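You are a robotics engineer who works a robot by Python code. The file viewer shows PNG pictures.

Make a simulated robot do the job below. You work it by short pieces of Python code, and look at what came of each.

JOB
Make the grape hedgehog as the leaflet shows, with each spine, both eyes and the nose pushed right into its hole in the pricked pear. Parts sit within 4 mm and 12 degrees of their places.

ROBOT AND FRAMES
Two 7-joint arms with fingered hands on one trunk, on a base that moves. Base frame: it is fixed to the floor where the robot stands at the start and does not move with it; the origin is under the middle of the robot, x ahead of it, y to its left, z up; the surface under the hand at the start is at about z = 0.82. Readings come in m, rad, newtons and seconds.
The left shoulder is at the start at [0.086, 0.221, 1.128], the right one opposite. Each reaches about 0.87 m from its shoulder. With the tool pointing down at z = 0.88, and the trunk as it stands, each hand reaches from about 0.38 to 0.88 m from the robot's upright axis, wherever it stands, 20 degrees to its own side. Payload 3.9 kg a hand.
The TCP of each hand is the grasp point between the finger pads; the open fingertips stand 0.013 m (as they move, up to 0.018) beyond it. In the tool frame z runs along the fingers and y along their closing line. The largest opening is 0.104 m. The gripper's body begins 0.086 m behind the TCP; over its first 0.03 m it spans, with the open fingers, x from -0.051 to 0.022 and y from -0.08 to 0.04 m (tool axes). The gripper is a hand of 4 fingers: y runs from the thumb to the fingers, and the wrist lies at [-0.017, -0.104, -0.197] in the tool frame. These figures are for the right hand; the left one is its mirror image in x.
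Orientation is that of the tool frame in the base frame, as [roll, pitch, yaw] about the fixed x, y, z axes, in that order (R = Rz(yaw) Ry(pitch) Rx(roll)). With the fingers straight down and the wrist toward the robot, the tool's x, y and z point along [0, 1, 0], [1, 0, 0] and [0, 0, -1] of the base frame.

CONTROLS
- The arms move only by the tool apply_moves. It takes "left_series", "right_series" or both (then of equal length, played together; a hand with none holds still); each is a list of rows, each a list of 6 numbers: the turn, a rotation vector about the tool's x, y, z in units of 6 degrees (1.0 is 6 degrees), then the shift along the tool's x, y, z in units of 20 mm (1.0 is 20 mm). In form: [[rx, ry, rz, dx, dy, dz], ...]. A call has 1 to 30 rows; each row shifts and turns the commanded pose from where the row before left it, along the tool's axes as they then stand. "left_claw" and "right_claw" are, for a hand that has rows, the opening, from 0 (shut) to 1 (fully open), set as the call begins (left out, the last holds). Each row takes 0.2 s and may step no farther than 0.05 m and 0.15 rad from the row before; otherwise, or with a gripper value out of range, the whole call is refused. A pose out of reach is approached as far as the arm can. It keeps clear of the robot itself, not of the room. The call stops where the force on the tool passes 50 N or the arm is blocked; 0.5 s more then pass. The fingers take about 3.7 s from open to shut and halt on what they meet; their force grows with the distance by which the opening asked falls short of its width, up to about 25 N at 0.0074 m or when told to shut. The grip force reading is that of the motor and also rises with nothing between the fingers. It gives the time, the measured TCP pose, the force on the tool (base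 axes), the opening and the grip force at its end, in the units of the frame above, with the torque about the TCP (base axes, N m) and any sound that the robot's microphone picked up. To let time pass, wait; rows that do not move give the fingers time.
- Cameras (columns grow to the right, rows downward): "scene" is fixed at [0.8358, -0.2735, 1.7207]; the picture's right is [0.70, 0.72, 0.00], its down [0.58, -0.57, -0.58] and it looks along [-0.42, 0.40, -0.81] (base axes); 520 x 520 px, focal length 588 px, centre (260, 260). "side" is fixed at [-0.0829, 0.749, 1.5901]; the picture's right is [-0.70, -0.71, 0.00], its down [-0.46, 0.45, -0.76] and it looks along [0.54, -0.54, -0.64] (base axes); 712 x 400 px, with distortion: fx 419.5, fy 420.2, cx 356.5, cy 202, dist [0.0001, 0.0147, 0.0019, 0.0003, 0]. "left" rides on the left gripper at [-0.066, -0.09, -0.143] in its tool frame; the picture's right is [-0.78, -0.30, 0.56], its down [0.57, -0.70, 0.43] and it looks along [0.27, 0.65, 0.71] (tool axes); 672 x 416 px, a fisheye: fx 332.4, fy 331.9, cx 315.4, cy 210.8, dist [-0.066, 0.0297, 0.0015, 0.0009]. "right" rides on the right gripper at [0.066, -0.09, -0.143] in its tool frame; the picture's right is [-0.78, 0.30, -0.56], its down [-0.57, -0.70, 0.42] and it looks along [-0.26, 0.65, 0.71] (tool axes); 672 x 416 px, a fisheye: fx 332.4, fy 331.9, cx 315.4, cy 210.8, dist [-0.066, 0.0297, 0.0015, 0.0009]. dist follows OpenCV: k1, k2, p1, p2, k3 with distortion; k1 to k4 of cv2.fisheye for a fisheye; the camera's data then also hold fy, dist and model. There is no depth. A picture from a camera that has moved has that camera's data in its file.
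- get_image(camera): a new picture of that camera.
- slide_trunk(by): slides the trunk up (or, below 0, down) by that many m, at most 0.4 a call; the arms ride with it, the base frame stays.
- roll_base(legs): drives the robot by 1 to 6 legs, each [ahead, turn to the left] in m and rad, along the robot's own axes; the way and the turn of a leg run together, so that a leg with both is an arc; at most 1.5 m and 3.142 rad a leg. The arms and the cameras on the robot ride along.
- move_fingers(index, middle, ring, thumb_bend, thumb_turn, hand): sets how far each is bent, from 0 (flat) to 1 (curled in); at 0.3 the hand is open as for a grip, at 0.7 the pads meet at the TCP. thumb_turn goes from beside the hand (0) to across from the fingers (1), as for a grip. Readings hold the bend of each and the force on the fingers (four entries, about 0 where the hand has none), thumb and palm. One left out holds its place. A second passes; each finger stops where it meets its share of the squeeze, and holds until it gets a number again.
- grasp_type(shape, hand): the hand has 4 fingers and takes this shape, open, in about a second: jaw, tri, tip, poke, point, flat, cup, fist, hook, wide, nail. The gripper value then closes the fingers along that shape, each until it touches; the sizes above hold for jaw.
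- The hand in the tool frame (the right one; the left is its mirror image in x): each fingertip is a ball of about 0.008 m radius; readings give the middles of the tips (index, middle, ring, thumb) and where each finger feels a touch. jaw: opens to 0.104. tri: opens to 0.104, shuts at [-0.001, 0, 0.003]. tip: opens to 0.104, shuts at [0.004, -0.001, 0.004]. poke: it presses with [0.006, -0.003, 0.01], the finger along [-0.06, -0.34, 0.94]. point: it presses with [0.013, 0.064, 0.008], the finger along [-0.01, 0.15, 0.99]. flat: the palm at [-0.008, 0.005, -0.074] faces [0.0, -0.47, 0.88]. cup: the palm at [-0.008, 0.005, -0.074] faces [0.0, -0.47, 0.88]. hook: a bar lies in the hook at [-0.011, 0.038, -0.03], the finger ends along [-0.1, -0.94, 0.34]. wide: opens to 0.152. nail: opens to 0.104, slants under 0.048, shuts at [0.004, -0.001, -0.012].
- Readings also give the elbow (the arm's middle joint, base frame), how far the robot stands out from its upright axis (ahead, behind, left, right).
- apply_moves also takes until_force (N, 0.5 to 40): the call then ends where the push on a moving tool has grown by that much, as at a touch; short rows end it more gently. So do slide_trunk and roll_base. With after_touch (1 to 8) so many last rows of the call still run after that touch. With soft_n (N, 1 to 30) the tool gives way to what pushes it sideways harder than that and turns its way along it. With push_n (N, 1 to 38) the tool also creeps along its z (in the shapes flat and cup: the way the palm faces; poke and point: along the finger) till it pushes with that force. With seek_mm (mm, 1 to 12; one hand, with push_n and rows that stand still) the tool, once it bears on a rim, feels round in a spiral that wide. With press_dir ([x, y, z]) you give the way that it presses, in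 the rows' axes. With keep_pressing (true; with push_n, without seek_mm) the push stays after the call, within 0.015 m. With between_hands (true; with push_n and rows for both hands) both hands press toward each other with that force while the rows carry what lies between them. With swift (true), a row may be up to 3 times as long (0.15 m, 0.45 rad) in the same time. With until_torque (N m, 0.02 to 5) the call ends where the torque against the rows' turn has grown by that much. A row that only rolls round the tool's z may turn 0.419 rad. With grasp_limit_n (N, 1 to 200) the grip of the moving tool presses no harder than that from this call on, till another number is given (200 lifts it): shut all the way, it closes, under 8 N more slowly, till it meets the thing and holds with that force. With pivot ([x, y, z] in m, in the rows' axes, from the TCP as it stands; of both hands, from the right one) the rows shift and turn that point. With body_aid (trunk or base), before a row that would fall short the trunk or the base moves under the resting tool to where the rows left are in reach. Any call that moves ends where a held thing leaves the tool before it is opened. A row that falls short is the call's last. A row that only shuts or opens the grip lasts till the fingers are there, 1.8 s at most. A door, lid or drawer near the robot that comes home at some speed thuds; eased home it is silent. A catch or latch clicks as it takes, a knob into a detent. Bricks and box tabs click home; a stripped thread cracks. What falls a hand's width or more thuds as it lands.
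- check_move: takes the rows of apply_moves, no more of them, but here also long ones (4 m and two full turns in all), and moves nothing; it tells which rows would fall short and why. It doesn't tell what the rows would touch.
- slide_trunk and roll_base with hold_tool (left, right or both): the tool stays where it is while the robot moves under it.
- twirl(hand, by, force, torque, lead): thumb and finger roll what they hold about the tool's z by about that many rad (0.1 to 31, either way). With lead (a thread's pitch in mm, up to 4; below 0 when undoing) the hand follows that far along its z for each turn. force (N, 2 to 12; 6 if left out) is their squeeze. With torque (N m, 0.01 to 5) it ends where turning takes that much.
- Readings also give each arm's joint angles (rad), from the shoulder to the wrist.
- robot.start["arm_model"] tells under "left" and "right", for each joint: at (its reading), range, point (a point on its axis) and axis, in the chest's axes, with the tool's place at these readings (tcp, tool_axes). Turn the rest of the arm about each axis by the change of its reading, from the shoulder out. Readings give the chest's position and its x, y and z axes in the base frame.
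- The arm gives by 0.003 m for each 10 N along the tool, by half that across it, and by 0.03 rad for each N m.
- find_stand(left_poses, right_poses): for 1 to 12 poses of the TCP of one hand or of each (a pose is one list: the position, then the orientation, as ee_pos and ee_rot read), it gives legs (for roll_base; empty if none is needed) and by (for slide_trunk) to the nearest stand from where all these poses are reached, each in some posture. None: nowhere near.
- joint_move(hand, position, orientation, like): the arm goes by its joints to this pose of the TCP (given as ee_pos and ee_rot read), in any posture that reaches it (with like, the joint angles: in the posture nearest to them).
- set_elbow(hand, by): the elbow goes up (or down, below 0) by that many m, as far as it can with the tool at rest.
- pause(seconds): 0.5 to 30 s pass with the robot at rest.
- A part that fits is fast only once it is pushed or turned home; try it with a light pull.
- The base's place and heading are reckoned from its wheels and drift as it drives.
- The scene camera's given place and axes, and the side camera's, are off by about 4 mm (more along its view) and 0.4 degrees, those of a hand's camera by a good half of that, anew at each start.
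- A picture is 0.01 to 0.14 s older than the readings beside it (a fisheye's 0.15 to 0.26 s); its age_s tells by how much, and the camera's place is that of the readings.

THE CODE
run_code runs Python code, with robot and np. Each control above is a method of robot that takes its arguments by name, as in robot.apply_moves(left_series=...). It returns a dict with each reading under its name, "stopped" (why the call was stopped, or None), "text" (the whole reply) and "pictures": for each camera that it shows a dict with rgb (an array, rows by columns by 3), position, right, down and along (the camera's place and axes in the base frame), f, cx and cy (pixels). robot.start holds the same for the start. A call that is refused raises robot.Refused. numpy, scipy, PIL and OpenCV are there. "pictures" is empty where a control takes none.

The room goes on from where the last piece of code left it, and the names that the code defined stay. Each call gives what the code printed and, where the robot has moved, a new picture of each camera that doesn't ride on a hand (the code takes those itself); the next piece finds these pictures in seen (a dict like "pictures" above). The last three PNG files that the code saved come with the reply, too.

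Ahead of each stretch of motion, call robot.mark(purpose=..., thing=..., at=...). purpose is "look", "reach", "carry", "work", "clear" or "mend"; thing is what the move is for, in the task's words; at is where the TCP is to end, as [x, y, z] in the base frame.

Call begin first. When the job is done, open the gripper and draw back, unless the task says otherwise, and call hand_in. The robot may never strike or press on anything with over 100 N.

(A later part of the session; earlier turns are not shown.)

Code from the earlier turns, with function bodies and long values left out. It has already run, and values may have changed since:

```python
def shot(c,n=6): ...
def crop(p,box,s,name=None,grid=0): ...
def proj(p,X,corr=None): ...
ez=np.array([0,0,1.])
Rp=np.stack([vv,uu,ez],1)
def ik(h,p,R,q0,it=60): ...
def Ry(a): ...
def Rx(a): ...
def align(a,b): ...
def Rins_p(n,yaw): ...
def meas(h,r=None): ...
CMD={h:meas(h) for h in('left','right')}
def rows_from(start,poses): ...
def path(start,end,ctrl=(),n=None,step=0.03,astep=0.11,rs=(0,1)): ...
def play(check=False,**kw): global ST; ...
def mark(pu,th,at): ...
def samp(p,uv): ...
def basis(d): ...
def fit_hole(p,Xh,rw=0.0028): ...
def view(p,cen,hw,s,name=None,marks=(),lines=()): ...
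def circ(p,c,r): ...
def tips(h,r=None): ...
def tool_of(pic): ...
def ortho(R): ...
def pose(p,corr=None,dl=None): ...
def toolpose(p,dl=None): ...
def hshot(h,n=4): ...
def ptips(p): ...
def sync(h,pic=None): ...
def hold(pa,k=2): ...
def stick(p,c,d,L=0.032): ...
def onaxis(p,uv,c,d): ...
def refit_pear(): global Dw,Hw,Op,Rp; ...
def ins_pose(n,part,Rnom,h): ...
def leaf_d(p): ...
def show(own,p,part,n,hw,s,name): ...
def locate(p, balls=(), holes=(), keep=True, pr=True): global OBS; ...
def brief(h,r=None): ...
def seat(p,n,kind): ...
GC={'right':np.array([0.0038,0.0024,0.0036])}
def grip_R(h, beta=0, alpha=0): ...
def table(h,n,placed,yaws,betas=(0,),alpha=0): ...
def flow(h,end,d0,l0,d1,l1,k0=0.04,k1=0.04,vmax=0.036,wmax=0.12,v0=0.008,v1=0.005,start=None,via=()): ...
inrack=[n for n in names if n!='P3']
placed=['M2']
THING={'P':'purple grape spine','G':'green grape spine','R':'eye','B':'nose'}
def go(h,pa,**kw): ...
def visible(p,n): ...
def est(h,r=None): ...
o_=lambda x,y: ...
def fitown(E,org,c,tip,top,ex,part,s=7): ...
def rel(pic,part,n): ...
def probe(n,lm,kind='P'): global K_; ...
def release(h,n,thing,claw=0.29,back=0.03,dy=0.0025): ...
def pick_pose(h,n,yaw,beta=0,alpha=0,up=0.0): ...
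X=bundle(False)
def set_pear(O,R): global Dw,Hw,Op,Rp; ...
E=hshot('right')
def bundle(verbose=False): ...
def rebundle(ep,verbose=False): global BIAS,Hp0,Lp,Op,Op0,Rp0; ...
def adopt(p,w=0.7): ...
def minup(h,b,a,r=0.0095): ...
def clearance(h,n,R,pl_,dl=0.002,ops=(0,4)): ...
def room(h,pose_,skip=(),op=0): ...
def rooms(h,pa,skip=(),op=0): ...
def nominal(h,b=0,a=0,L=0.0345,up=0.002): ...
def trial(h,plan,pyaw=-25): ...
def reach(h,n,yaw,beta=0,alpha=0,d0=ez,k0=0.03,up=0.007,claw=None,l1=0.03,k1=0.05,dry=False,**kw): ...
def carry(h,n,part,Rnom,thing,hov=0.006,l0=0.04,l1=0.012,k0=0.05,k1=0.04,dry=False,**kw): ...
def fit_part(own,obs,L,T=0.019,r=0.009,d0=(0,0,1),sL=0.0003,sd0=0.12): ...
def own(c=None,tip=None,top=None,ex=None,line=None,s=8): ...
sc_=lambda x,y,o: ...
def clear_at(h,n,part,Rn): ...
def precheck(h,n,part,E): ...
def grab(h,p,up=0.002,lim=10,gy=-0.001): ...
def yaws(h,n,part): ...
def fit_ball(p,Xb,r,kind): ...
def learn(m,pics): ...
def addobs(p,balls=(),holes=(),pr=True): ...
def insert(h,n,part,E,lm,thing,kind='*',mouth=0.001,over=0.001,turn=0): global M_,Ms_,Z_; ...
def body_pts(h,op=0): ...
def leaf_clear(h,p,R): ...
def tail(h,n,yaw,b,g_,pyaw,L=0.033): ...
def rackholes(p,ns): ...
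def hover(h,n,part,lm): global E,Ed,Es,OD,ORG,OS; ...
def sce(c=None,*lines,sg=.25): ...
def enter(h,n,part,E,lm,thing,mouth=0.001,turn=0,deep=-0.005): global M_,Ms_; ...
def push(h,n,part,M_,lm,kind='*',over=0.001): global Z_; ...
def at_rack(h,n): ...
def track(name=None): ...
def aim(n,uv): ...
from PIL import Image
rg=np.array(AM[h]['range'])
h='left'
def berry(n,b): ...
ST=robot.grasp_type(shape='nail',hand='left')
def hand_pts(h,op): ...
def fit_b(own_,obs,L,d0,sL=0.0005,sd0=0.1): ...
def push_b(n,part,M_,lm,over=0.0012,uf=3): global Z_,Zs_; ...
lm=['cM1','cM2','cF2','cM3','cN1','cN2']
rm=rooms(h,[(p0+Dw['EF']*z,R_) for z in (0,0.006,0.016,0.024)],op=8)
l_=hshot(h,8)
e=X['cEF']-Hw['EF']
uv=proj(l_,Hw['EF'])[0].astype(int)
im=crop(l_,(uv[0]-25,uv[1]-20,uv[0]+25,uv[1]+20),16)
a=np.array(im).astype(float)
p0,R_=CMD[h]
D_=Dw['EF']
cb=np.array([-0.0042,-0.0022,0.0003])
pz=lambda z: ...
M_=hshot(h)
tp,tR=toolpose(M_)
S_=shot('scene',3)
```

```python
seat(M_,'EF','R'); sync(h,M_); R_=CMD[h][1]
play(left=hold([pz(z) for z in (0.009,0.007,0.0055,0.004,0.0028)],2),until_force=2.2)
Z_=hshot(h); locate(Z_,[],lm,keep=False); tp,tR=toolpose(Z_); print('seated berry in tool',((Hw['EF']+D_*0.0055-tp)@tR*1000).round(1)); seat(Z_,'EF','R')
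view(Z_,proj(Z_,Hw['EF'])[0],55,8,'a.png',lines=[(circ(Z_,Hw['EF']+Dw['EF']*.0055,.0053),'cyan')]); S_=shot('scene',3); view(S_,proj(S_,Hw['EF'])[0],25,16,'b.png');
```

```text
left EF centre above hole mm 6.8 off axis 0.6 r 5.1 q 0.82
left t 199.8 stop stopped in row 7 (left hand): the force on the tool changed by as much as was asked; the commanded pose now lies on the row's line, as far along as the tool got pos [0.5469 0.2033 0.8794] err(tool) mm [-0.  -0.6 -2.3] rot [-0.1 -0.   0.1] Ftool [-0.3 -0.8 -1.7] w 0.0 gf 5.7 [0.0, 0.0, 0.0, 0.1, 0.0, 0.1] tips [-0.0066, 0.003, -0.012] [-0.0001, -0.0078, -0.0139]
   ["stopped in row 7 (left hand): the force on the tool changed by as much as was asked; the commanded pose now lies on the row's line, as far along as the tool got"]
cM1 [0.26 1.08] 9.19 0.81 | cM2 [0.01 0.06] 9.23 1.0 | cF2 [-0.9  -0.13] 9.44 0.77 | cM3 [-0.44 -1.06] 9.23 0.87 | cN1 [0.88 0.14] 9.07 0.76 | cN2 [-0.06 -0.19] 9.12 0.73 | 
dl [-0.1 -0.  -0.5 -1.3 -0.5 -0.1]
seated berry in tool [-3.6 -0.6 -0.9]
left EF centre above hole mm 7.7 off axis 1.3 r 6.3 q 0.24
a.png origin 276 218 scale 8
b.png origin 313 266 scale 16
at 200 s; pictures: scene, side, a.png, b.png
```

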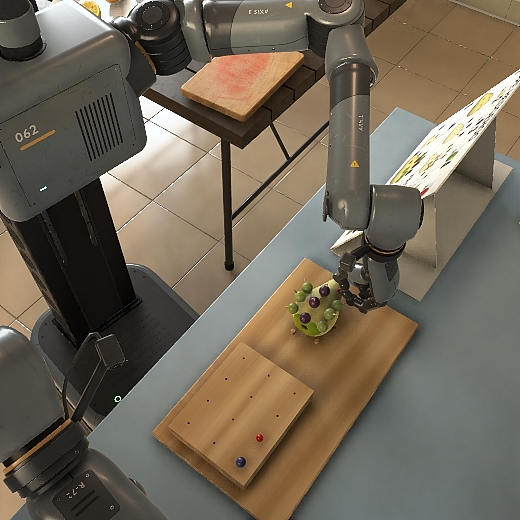

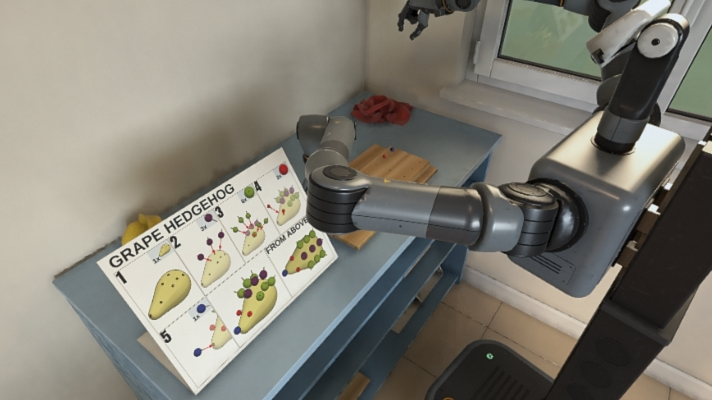

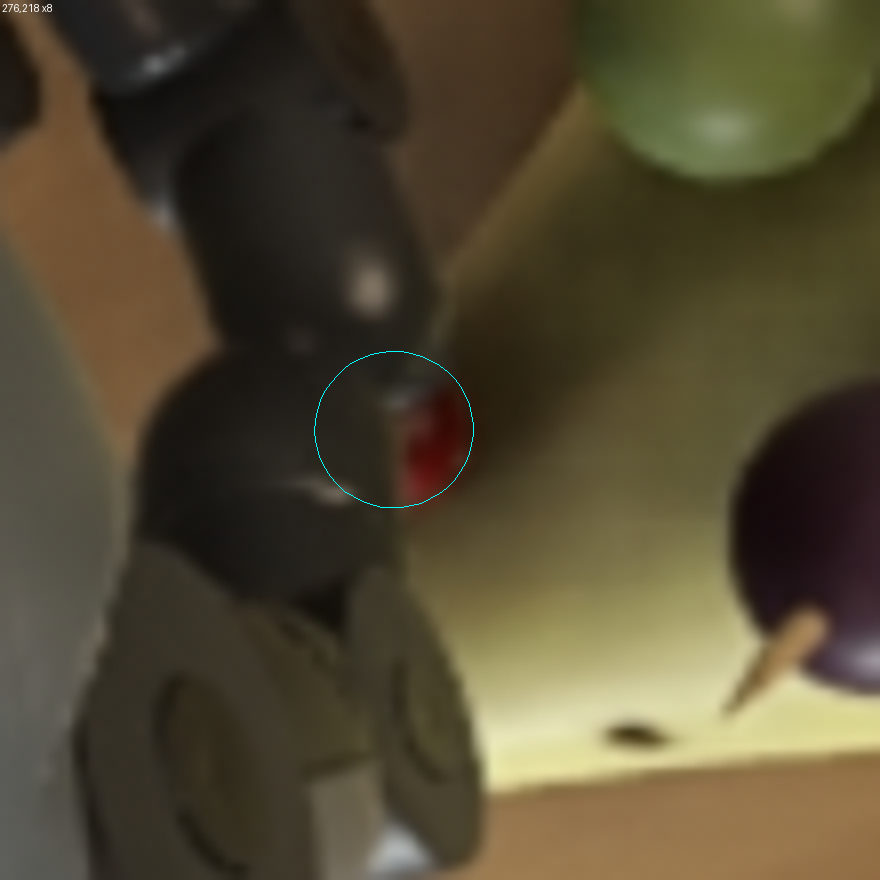

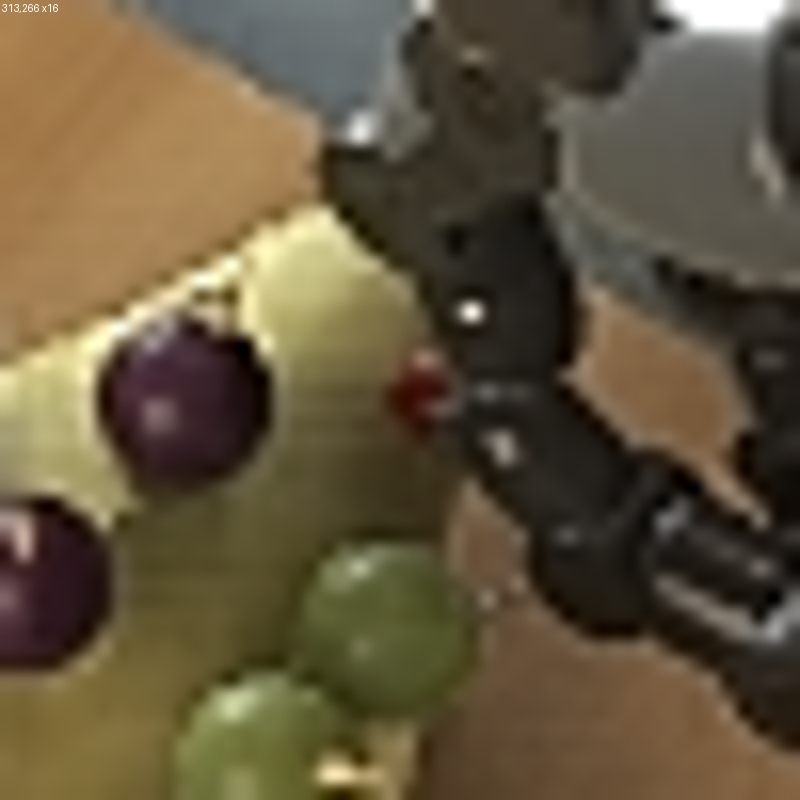

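```python
sync(h,Z_); p0,R_=CMD[h]; mark('clear',THING['R'],p0+D_*0.016)
play(left=[(p0+D_*z,R_) for z in (0.003,0.009,0.016)])
S_=track('b.png'); seat(S_,'EF','R')
l_=hshot(h); locate(l_,[],lm+['cN3','cF3'],keep=False); seat(l_,'EF','R')
view(l_,proj(l_,Hw['EF'])[0],60,7,'a.png',lines=[(circ(l_,Hw['EF']+Dw['EF']*.0055,.0053),'cyan')],marks=[(proj(l_,Hw['EN'])[0],'blue')])
q0=ST['left_joint angles']
for b in (0,8,15):
    out=[]
    for yaw in (-20,-10,0,10,20):
        pt=nominal(h,b,0,L=0.0167,up=0.0033); Rn=Rp@Rins_p('EN',yaw)@grip_R(h,b).T
        ps=[ins_pose('EN',pt,Rn,z) for z in (0.012,0.005,-0.005,-0.012)]
        rm=rooms(h,ps,op=6); q,e,m=ik(h,*ps[-1],q0,60); j=np.argmin(np.minimum(q-rg[:,0],rg[:,1]-q))
        out.append(f"{yaw}: s{rm['spines']:.0f} L{rm['leaf']:.0f} b{rm['board']:.0f} m{m:.2f}j{j+1}{'!' if e>.002 else ''}")
    print(b,' | '.join(out))
```

```text
left t 201.1 stop None pos [0.5548 0.2081 0.8907] err(tool) mm [0.5 0.6 0.5] rot [ 0.   0.1 -0. ] Ftool [ 0.1  0.  -0.5] w 0.0 gf 3.1 [0.0, 0.0, 0.0, 0.0, 0.0, 0.1] tips [-0.0066, 0.003, -0.012] [0.0004, -0.0076, -0.0138]
pear moved [-0.   3.9  1.5] ['cM1', 'cM2', 'cM3', 'cN1', 'cN3', 'cF2', 'cF3', 'cEF'] 0.53
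b.png origin 272 245 scale 9
scene EF centre above hole mm 6.3 off axis 1.2 r 4.9 q 0.53
cM1 [-0.2   0.49] 9.32 0.81 | cM2 [0.49 0.19] 9.32 0.96 | cF2 [-0.04 -0.85] 9.48 0.87 | cM3 [ 0.57 -0.41] 9.26 0.8 | cN1 [-0.13  0.53] 9.1 0.82 | cN2 [-0.44  0.52] 9.07 0.73 | cN3 [-0.16 -0.53] 9.18 0.76 | cF3 [-0.56 -0.12] 9.35 0.63 | 
dl [ 0.  -0.  -0.1 -1.3 -1.3 -1.1]
left EF centre above hole mm 7.7 off axis 0.4 r 5.2 q 0.83
a.png origin 287 218 scale 7
0 -20: s7 L37 b20 m0.22j4 | -10: s12 L34 b21 m0.20j4 | 0: s12 L32 b23 m0.20j4 | 10: s12 L30 b25 m0.21j4 | 20: s11 L30 b28 m0.23j4
8 -20: s5 L43 b18 m0.21j4 | -10: s11 L38 b20 m0.21j4 | 0: s12 L36 b22 m0.22j4 | 10: s11 L34 b25 m0.23j4 | 20: s10 L34 b28 m0.25j4
15 -20: s4 L47 b18 m0.23j4 | -10: s10 L43 b19 m0.24j4 | 0: s11 L40 b21 m0.25j4 | 10: s10 L38 b24 m0.24j6 | 20: s5 L38 b28 m0.12j6
at 201 s; pictures: scene, side, b.png, a.png
```

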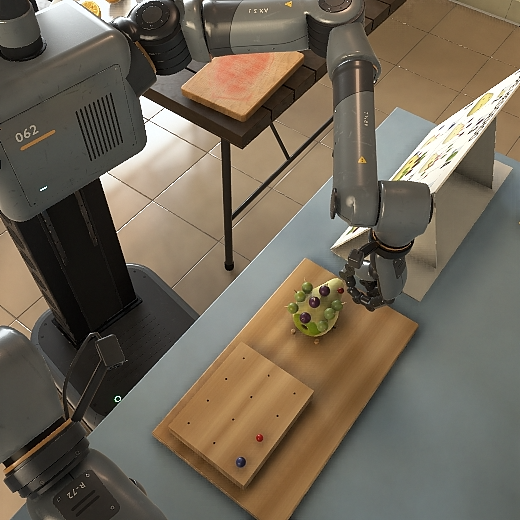

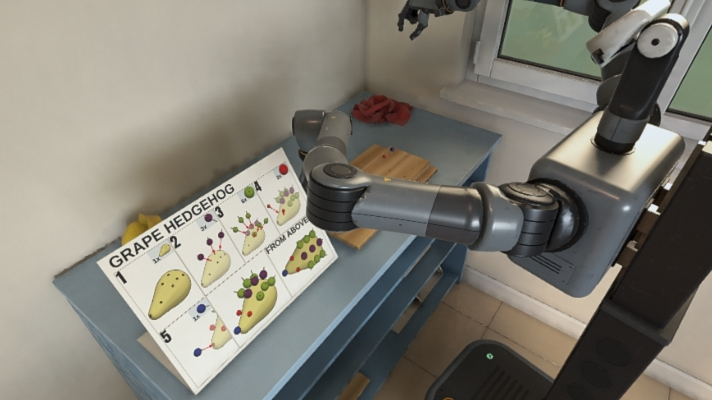

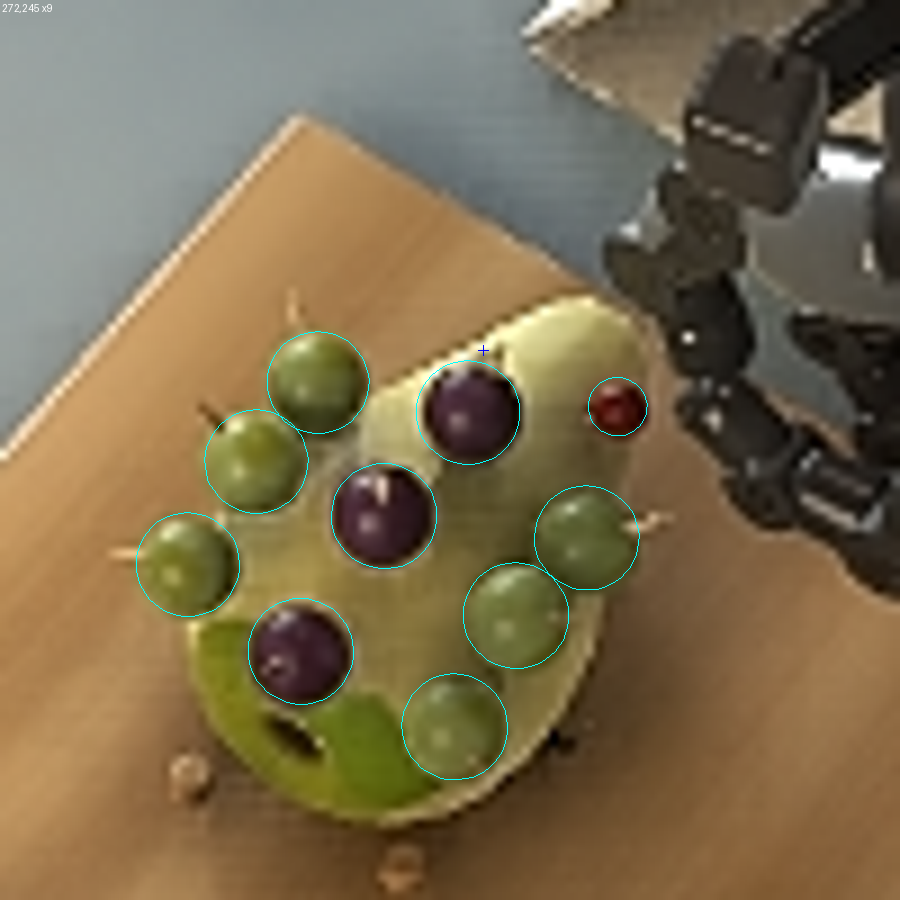

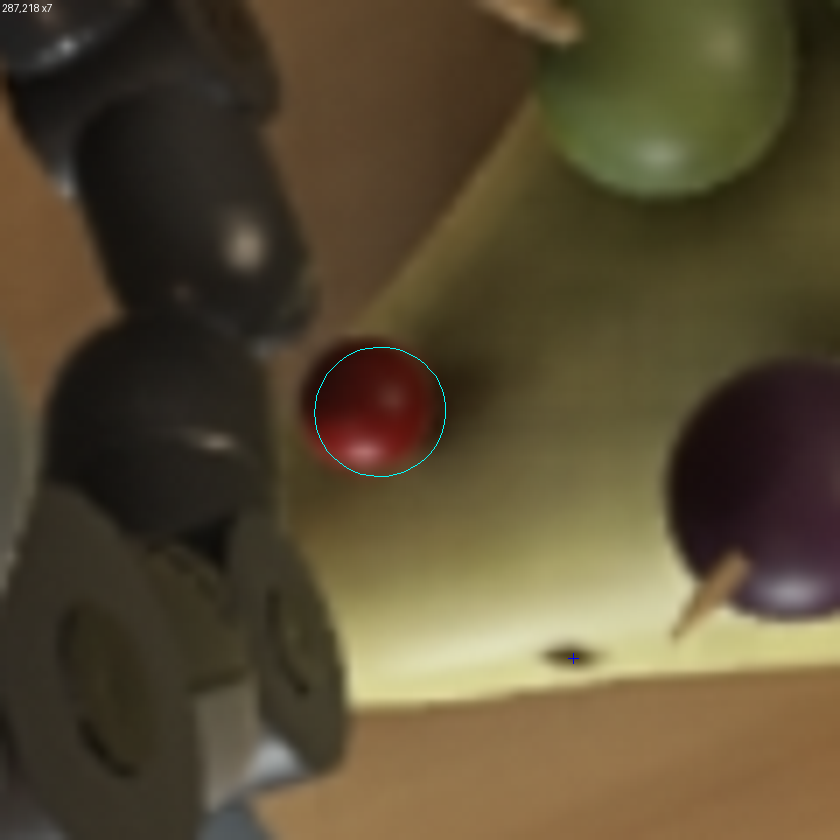

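```python
learn('EF',[l_,S_])
def reach_b(n,yaw,b,up,claw,dry=False,**kw):
    sync(h); R=pick_pose(h,n,yaw,b,0,up)[1]; end=(X[n]+ez*up-R@gb,R)
    pa=flow(h,end,kw.pop('d0'),kw.pop('l0',0),ez,kw.pop('l1',0.015),v0=0.012,**kw); rm=rooms(h,pa,[n],7); print(len(pa),[round((p+R@GC[h])[2],3).item() for p,R in pa],rm)
    if dry: print(play(left=pa,check=True).split('\n')[0]); return pa
    assert min(rm.values())>3
    mark('reach',THING[n[0]],X[n]+ez*0.003-R@gb); go(h,hold(pa,2),left_claw=claw)
    p=berry(n,b); adopt(p,.5); return p
gb=np.array([-0.0038,-0.002,-0.0125])
pa=reach_b('R2',-30,8,0.009,0.2,dry=True,d0=[0.7,-0.2,0.6],k0=0.05,k1=0.05)
```

```text
EF 2 [ 0.8  0.4 -0.4] 15 [0.908, 0.914, 0.918, 0.922, 0.925, 0.926, 0.925, 0.923, 0.92, 0.915, 0.909, 0.901, 0.89, 0.881, 0.874] {'board': 31.8, 'rack': 5.8, 'parts': 24.5, 'spines': 9.0, 'leaf': 33.1}
every row is in reach
at 201 s; pictures: scene, side
```

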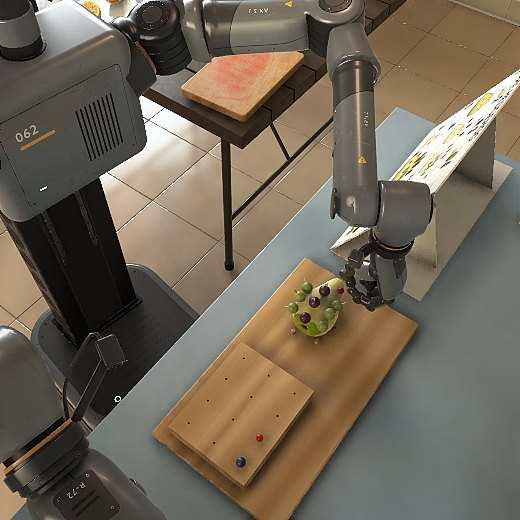

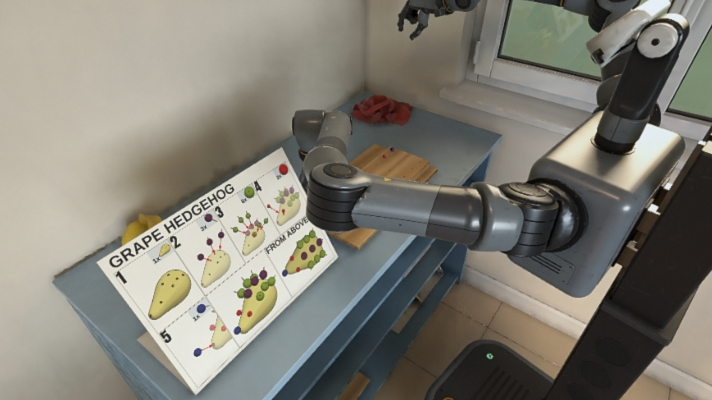

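```python
Q=reach_b('R2',-30,8,0.009,0.2,d0=[0.65,0,0.75],k0=0.06,k1=0.05)
S_=track('b.png'); seat(S_,'EF','R')
```

```text
15 [0.91, 0.918, 0.924, 0.928, 0.931, 0.931, 0.929, 0.926, 0.922, 0.917, 0.91, 0.901, 0.89, 0.881, 0.874] {'board': 31.8, 'rack': 5.8, 'parts': 24.5, 'spines': 9.5, 'leaf': 31.5}
left t 204.6 stop None pos [ 0.633  -0.0686  0.8633] err(tool) mm [-0.6  0.7 -0.5] rot [-0.2  0.   0.1] Ftool [0.1 0.  0.5] w 0.0198 gf 0.0 [0.1, 0.0, 0.1, 0.0, 0.0, 0.0] tips [-0.0087, 0.0164, -0.0115] [-0.0002, -0.0187, -0.013]
R2 [-0.2   0.04] 5.1 0.99 | B [0.16 0.27] 7.38 0.97 | hG4 [-0.06 -0.01] 0.03 | hG6 [-0.21 -0.03] 0.24 | hP1 [-0.02 -0.2 ] 0.24 | hP2 [ 0.38 -0.33] 0.14 | 
dl [-0.3 -0.1 -0.  -0.   0.7  0.3]
part in tool - GC (mm) [-1.  -1.9  9.1]
a.png origin 224 175 scale 5
berry - mid, part frame [ 0.3 -1.5  9.4] tips over rack [14.1, 15.4] cmd-act [-0.6  0.1 -0.8] [0.1, -0.4, 0.1] [0.6339, -0.0677, 0.8629]
pear moved [0.1 3.8 1.7] ['cM1', 'cM2', 'cM3', 'cN1', 'cN3', 'cF2', 'cF3', 'cEF'] 0.53
b.png origin 272 245 scale 9
scene EF centre above hole mm 6.4 off axis 1.2 r 5.0 q 0.61
at 205 s; pictures: scene, side, a.png, b.png
```

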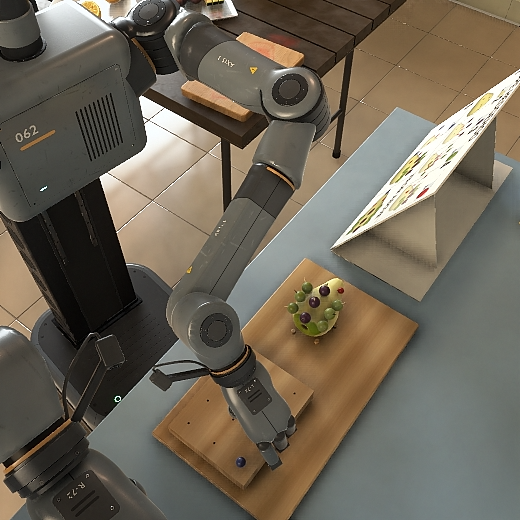

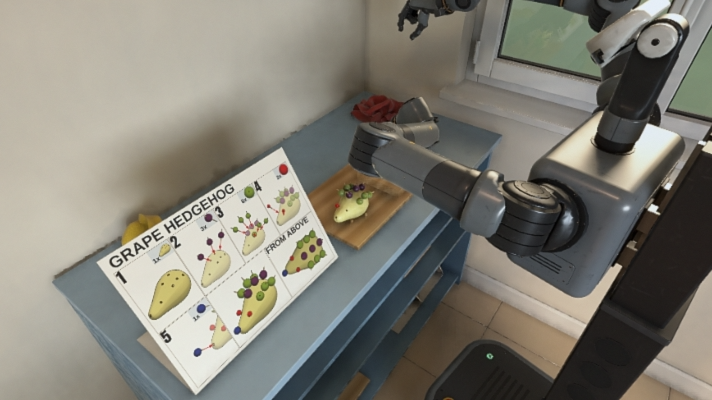

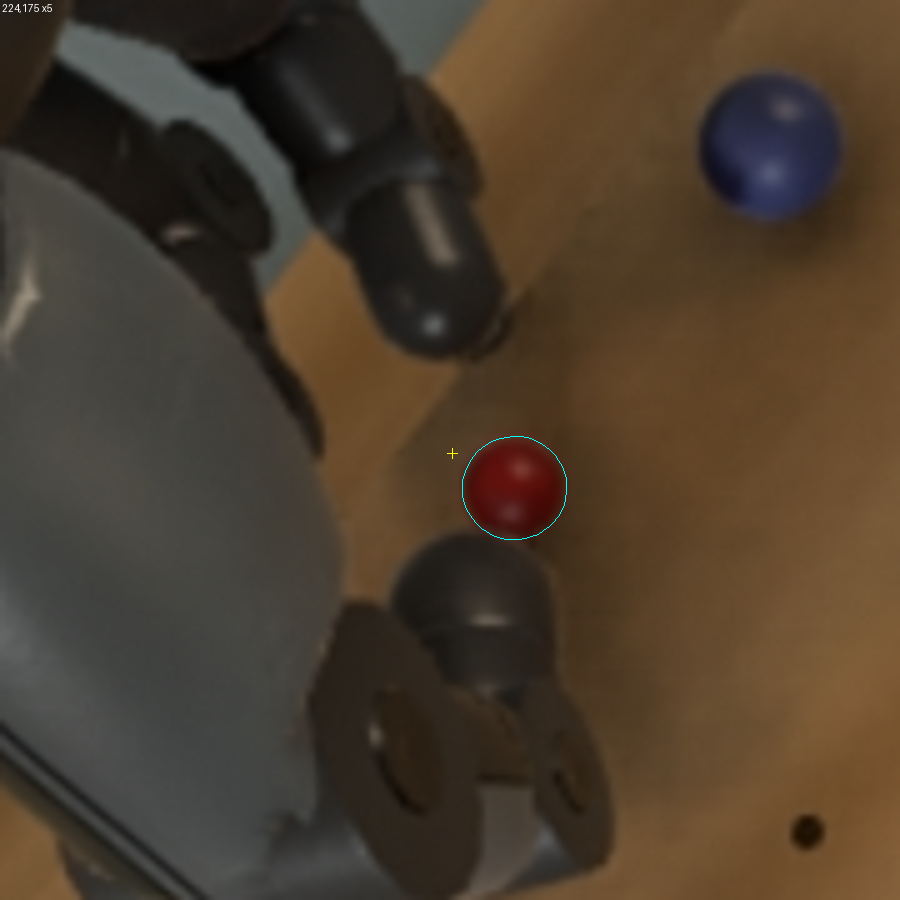

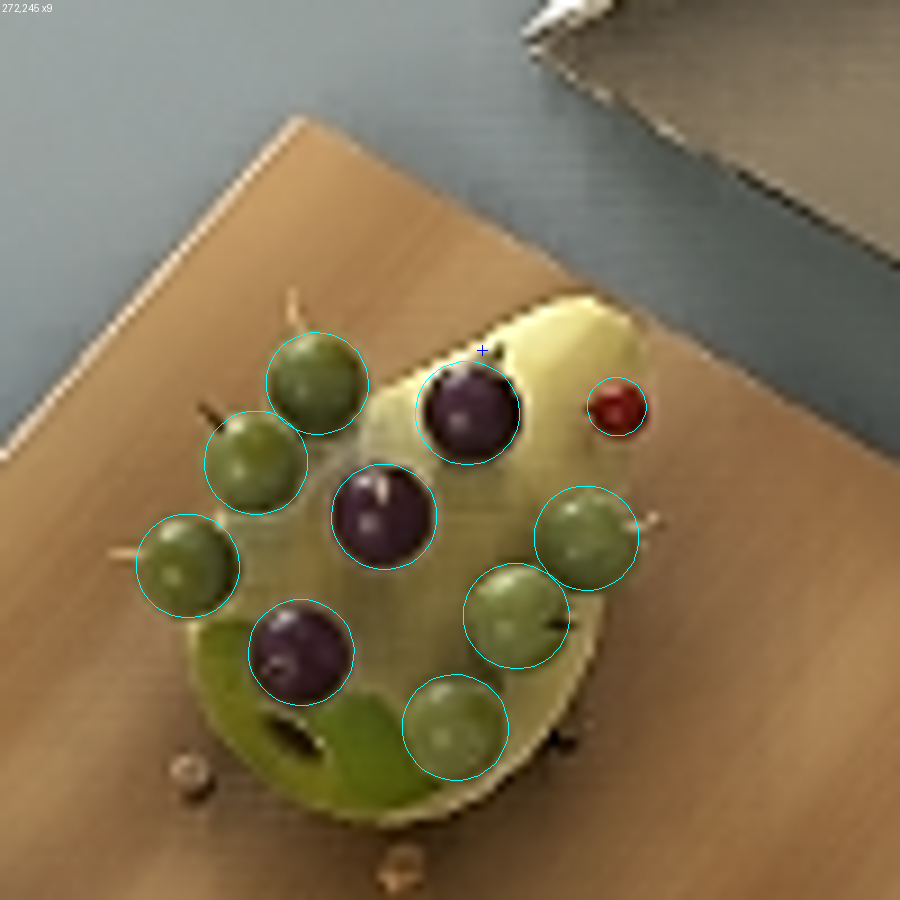

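```python
sync(h,Q); R=CMD[h][1]; g_=np.array([-0.0042,-0.0015,-0.0125])
play(left=hold([(Q['Xe']+ez*u-R@g_,R) for u in (0.006,0.0037,0.0022)],2),until_force=1.8)
P_=berry('R2',8); tp,tR=toolpose(P_); e=(tR.T@(P_['Xe']-tp)-g_)@grip_R(h,8); print(e)
assert abs(e[0])<0.0016 and abs(e[1])<0.0025 and e[2]<0.004
sync(h,P_); R=CMD[h][1]; t=P_['Xe']+ez*0.0024-R@np.array([-0.004,-0.0015,-0.0125])
play(left=[(t,R)]*2,left_claw=0,grasp_limit_n=6)
P2=hshot(h); tp,tR=toolpose(P2); view(P2,proj(P2,tp+tR@GC[h])[0],50,9,'b.png');
```

```text
left t 206.1 stop stopped in row 5 (left hand): the force on the tool changed by as much as was asked; the commanded pose now lies on the row's line, as far along as the tool got pos [ 0.6327 -0.0678  0.8569] err(tool) mm [-0.3  0.8 -0.8] rot [ 0.1  0.  -0.1] Ftool [ 0.9 -0.4 -1.5] w 0.0209 gf 0.0 [0.1, 0.0, 0.0, 0.1, 0.5, 0.1] tips [-0.0087, 0.0164, -0.0115] [-0.0009, -0.0192, -0.0136]
   ['left_touch: [-, -, -, [-0.0062, -0.0144, -0.0042]]', "stopped in row 5 (left hand): the force on the tool changed by as much as was asked; the commanded pose now lies on the row's line, as far along as the tool got"]
R2 [-0.28  0.22] 5.14 1.0 | B [0.15 0.21] 7.3 0.99 | hG4 [-0.04  0.02] 0.03 | hG6 [-0.14 -0.13] 0.25 | hP1 [-0.  -0.2] 0.1 | hP2 [ 0.39 -0.6 ] 0.14 | 
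dl [-0.2 -0.1 -0.2 -0.2  0.5 -0. ]
part in tool - GC (mm) [-0.6 -1.2  2.4]
a.png origin 224 175 scale 5
berry - mid, part frame [ 0.4 -0.8  2.9] tips over rack [7.4, 9.2] cmd-act [-0.5 -0.  -0.7] [-0.2, 0.4, -0.2] [0.6333, -0.0684, 0.8564]
[-0.0001 -0.0006  0.0029]
left t 208.0 stop None pos [ 0.6323 -0.068   0.8574] err(tool) mm [-0.4  0.4 -1.2] rot [-0.  0.  0.] Ftool [0.1 1.1 0.6] w 0.0059 gf 6.3 [4.6, 0.1, 0.0, 0.0, 4.3, 0.0] tips [-0.0078, 0.0078, -0.012] [0.0001, -0.0128, -0.0145]
   ['left_touch: [[-0.0061, 0.0032, -0.011], -, -, [-0.0023, -0.0076, -0.0112]]']
b.png origin 264 215 scale 9
at 208 s; pictures: scene, side, a.png, b.png
```

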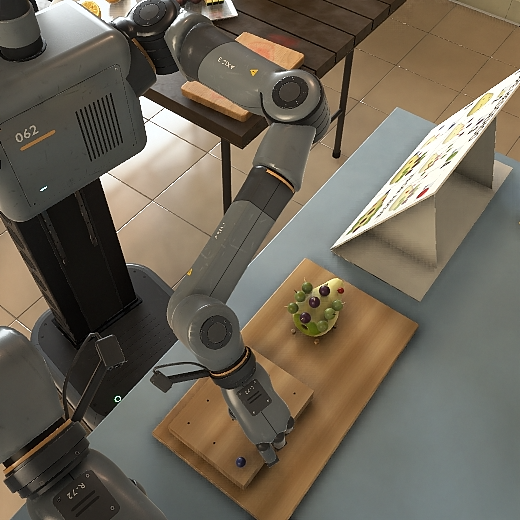

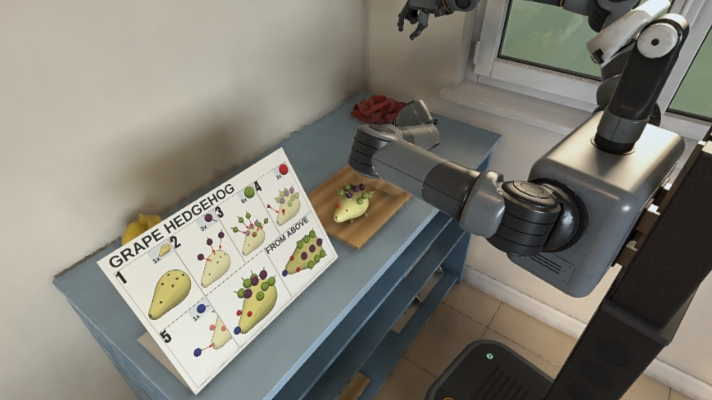

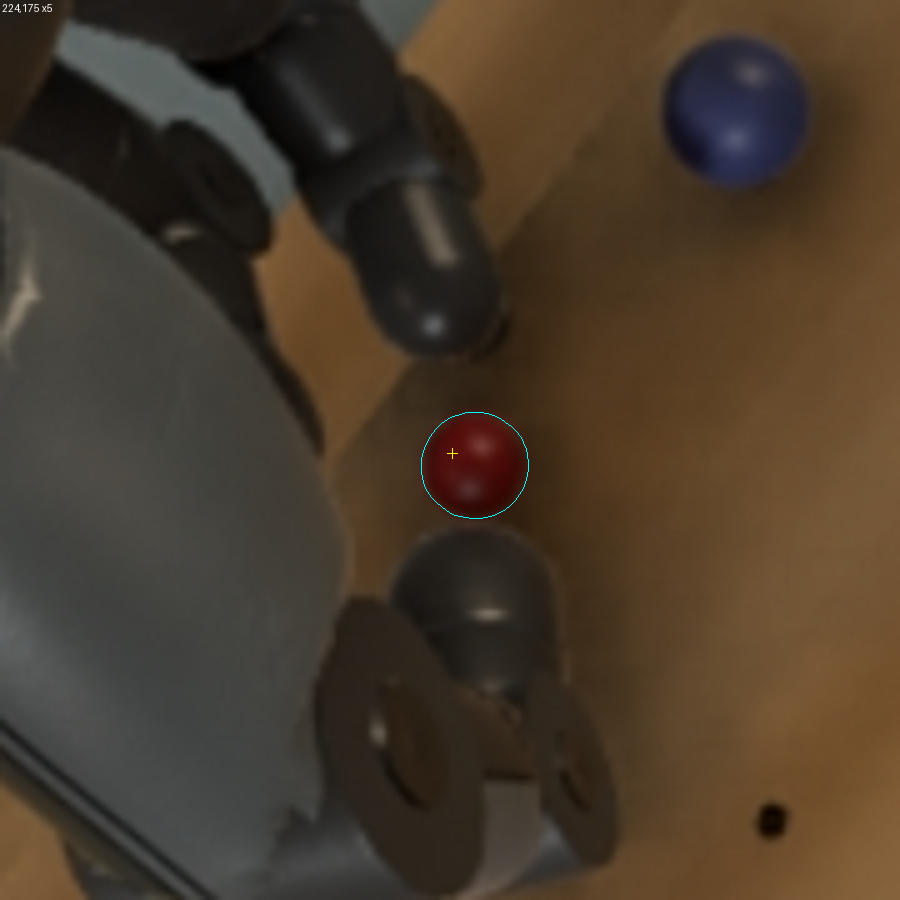

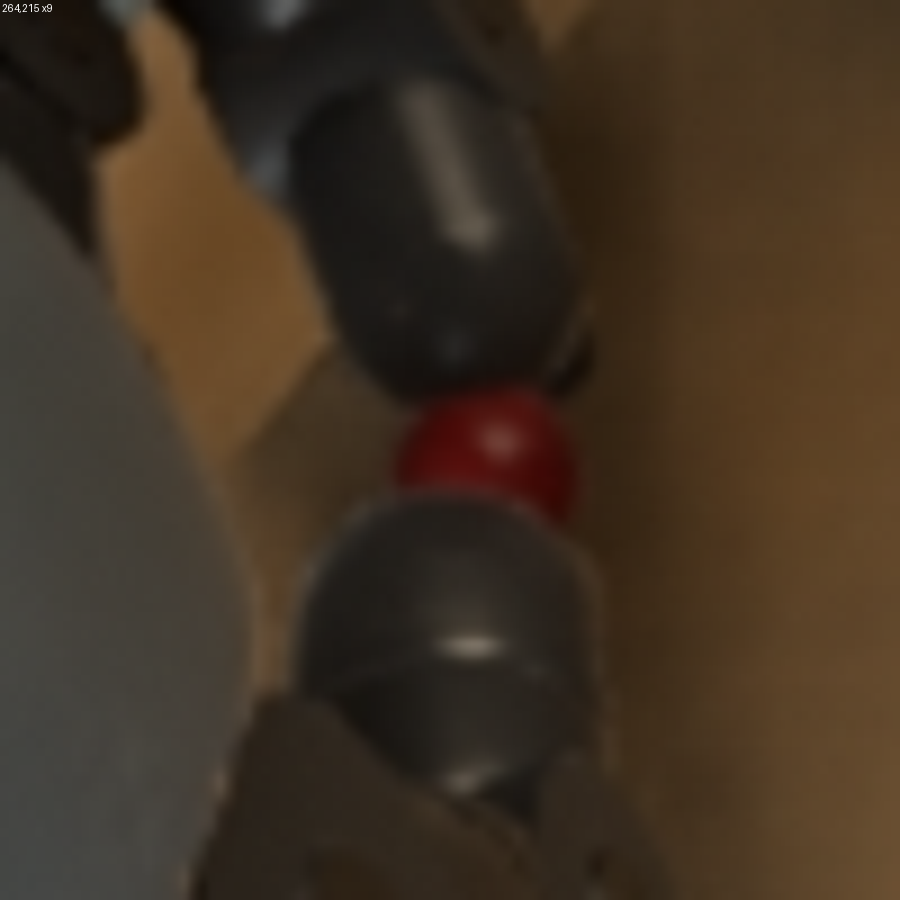

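```python
inrack.remove('R2'); sync(h); R=CMD[h][1]; d_=R.T@(-ez); part=(np.array([-0.0038,-0.0021,-0.0098]),d_,0.0168)
Rn=Rp@Rins_p('EN',0)@grip_R(h,8).T
for via in ([[0.54,0.07,1.03],[0.50,0.17,0.99]],[[0.50,0.03,0.99],[0.47,0.17,0.98]]):
    pa=carry(h,'EN',part,Rn,THING['R'],hov=0.007,l0=0.02,l1=0.01,k0=0.04,k1=0.035,via=via,dry=True); print(play(left=pa,check=True).split('\n')[0])
```

```text
18 tip z [0.857, 0.869, 0.885, 0.9, 0.916, 0.931, 0.944, 0.954, 0.959, 0.96, 0.956, 0.947, 0.935, 0.921, 0.907, 0.894, 0.886, 0.881] pear [61, 55, 50, 46, 42, 35, 28, 24] tip-spines 25.9 {'board': 39.9, 'rack': 19.7, 'parts': 29.5, 'spines': 21.4, 'leaf': 37.5}
every row is in reach
18 tip z [0.857, 0.869, 0.884, 0.897, 0.91, 0.921, 0.932, 0.939, 0.943, 0.945, 0.943, 0.937, 0.929, 0.918, 0.905, 0.894, 0.886, 0.881] pear [56, 52, 50, 47, 42, 35, 28, 24] tip-spines 22.1 {'board': 39.9, 'rack': 19.5, 'parts': 29.4, 'spines': 21.4, 'leaf': 37.5}
every row is in reach
at 208 s; pictures: scene, side
```

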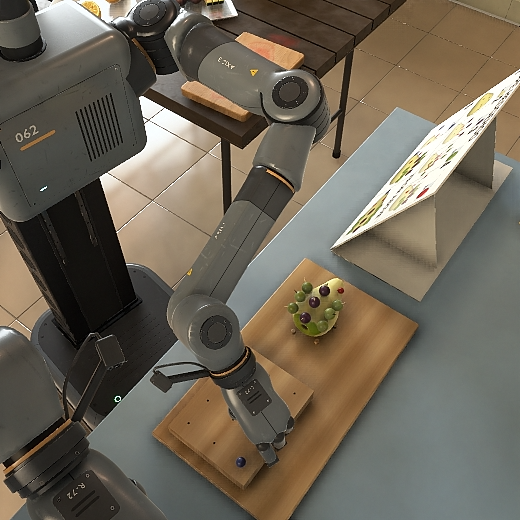

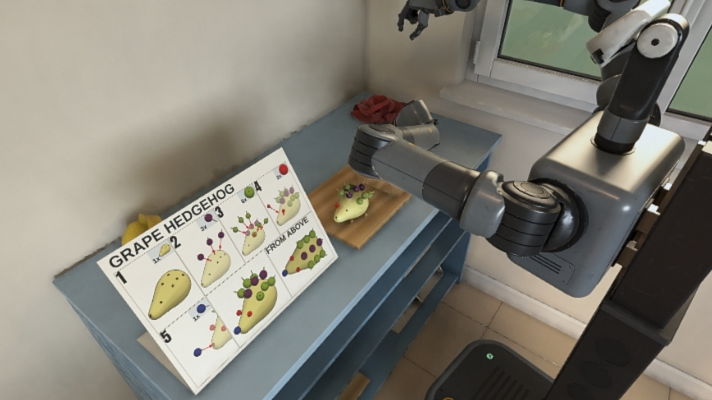

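```python
carry(h,'EN',part,Rn,THING['R'],hov=0.007,l0=0.02,l1=0.01,k0=0.04,k1=0.035,via=[[0.52,0.05,1.01],[0.485,0.17,0.985]])
lm=['cM1','cM2','cN1','cN2','cN3','cM3','cEF']
hover(h,'EN',part,lm)
show(E,Ed,part,'EN',20,20,'c.png');
```

```text
18 tip z [0.857, 0.869, 0.884, 0.899, 0.913, 0.926, 0.938, 0.946, 0.951, 0.952, 0.949, 0.942, 0.932, 0.92, 0.906, 0.894, 0.886, 0.881] pear [58, 53, 50, 47, 42, 35, 28, 24] tip-spines 25.2 {'board': 39.9, 'rack': 19.5, 'parts': 29.5, 'spines': 21.4, 'leaf': 37.5}
left t 212.5 stop None pos [0.5089 0.1994 0.8856] err(tool) mm [ 0.1 -1.2  0.6] rot [0.1 0.2 0.1] Ftool [-0.4  0.2 -0.1] w 0.0052 gf 6.0 [4.1, 0.0, 0.0, 0.1, 4.2, 0.0] tips [-0.0078, 0.0078, -0.012] [0.0007, -0.0131, -0.0128]
   ['left_touch: [[-0.006, 0.0034, -0.0105], -, -, [-0.0025, -0.0068, -0.0107]]']
cM1 [-0.09 -0.85] 9.11 0.86 | cM2 [ 0.21 -1.01] 9.14 0.97 | cN1 [-0.47 -0.22] 9.44 0.86 | cN2 [-0.16  1.62] 9.37 0.71 | cN3 [-0.14  1.23] 9.28 0.72 | cM3 [ 0.41 -0.76] 9.16 0.88 | cEF [0.32 0.39] 5.1 0.84 | 
dl [-0.1  0.1  0.3  1.3 -0.1  0. ]
tip height mm 5.5 lateral(tool) [-0.3 -0.3 -0. ] angle 0.2
a.png origin 264 208 scale 8
b.png origin 297 253 scale 16
c.png origin 328 189 scale 20
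at 213 s; pictures: scene, side, a.png, b.png, c.png
```

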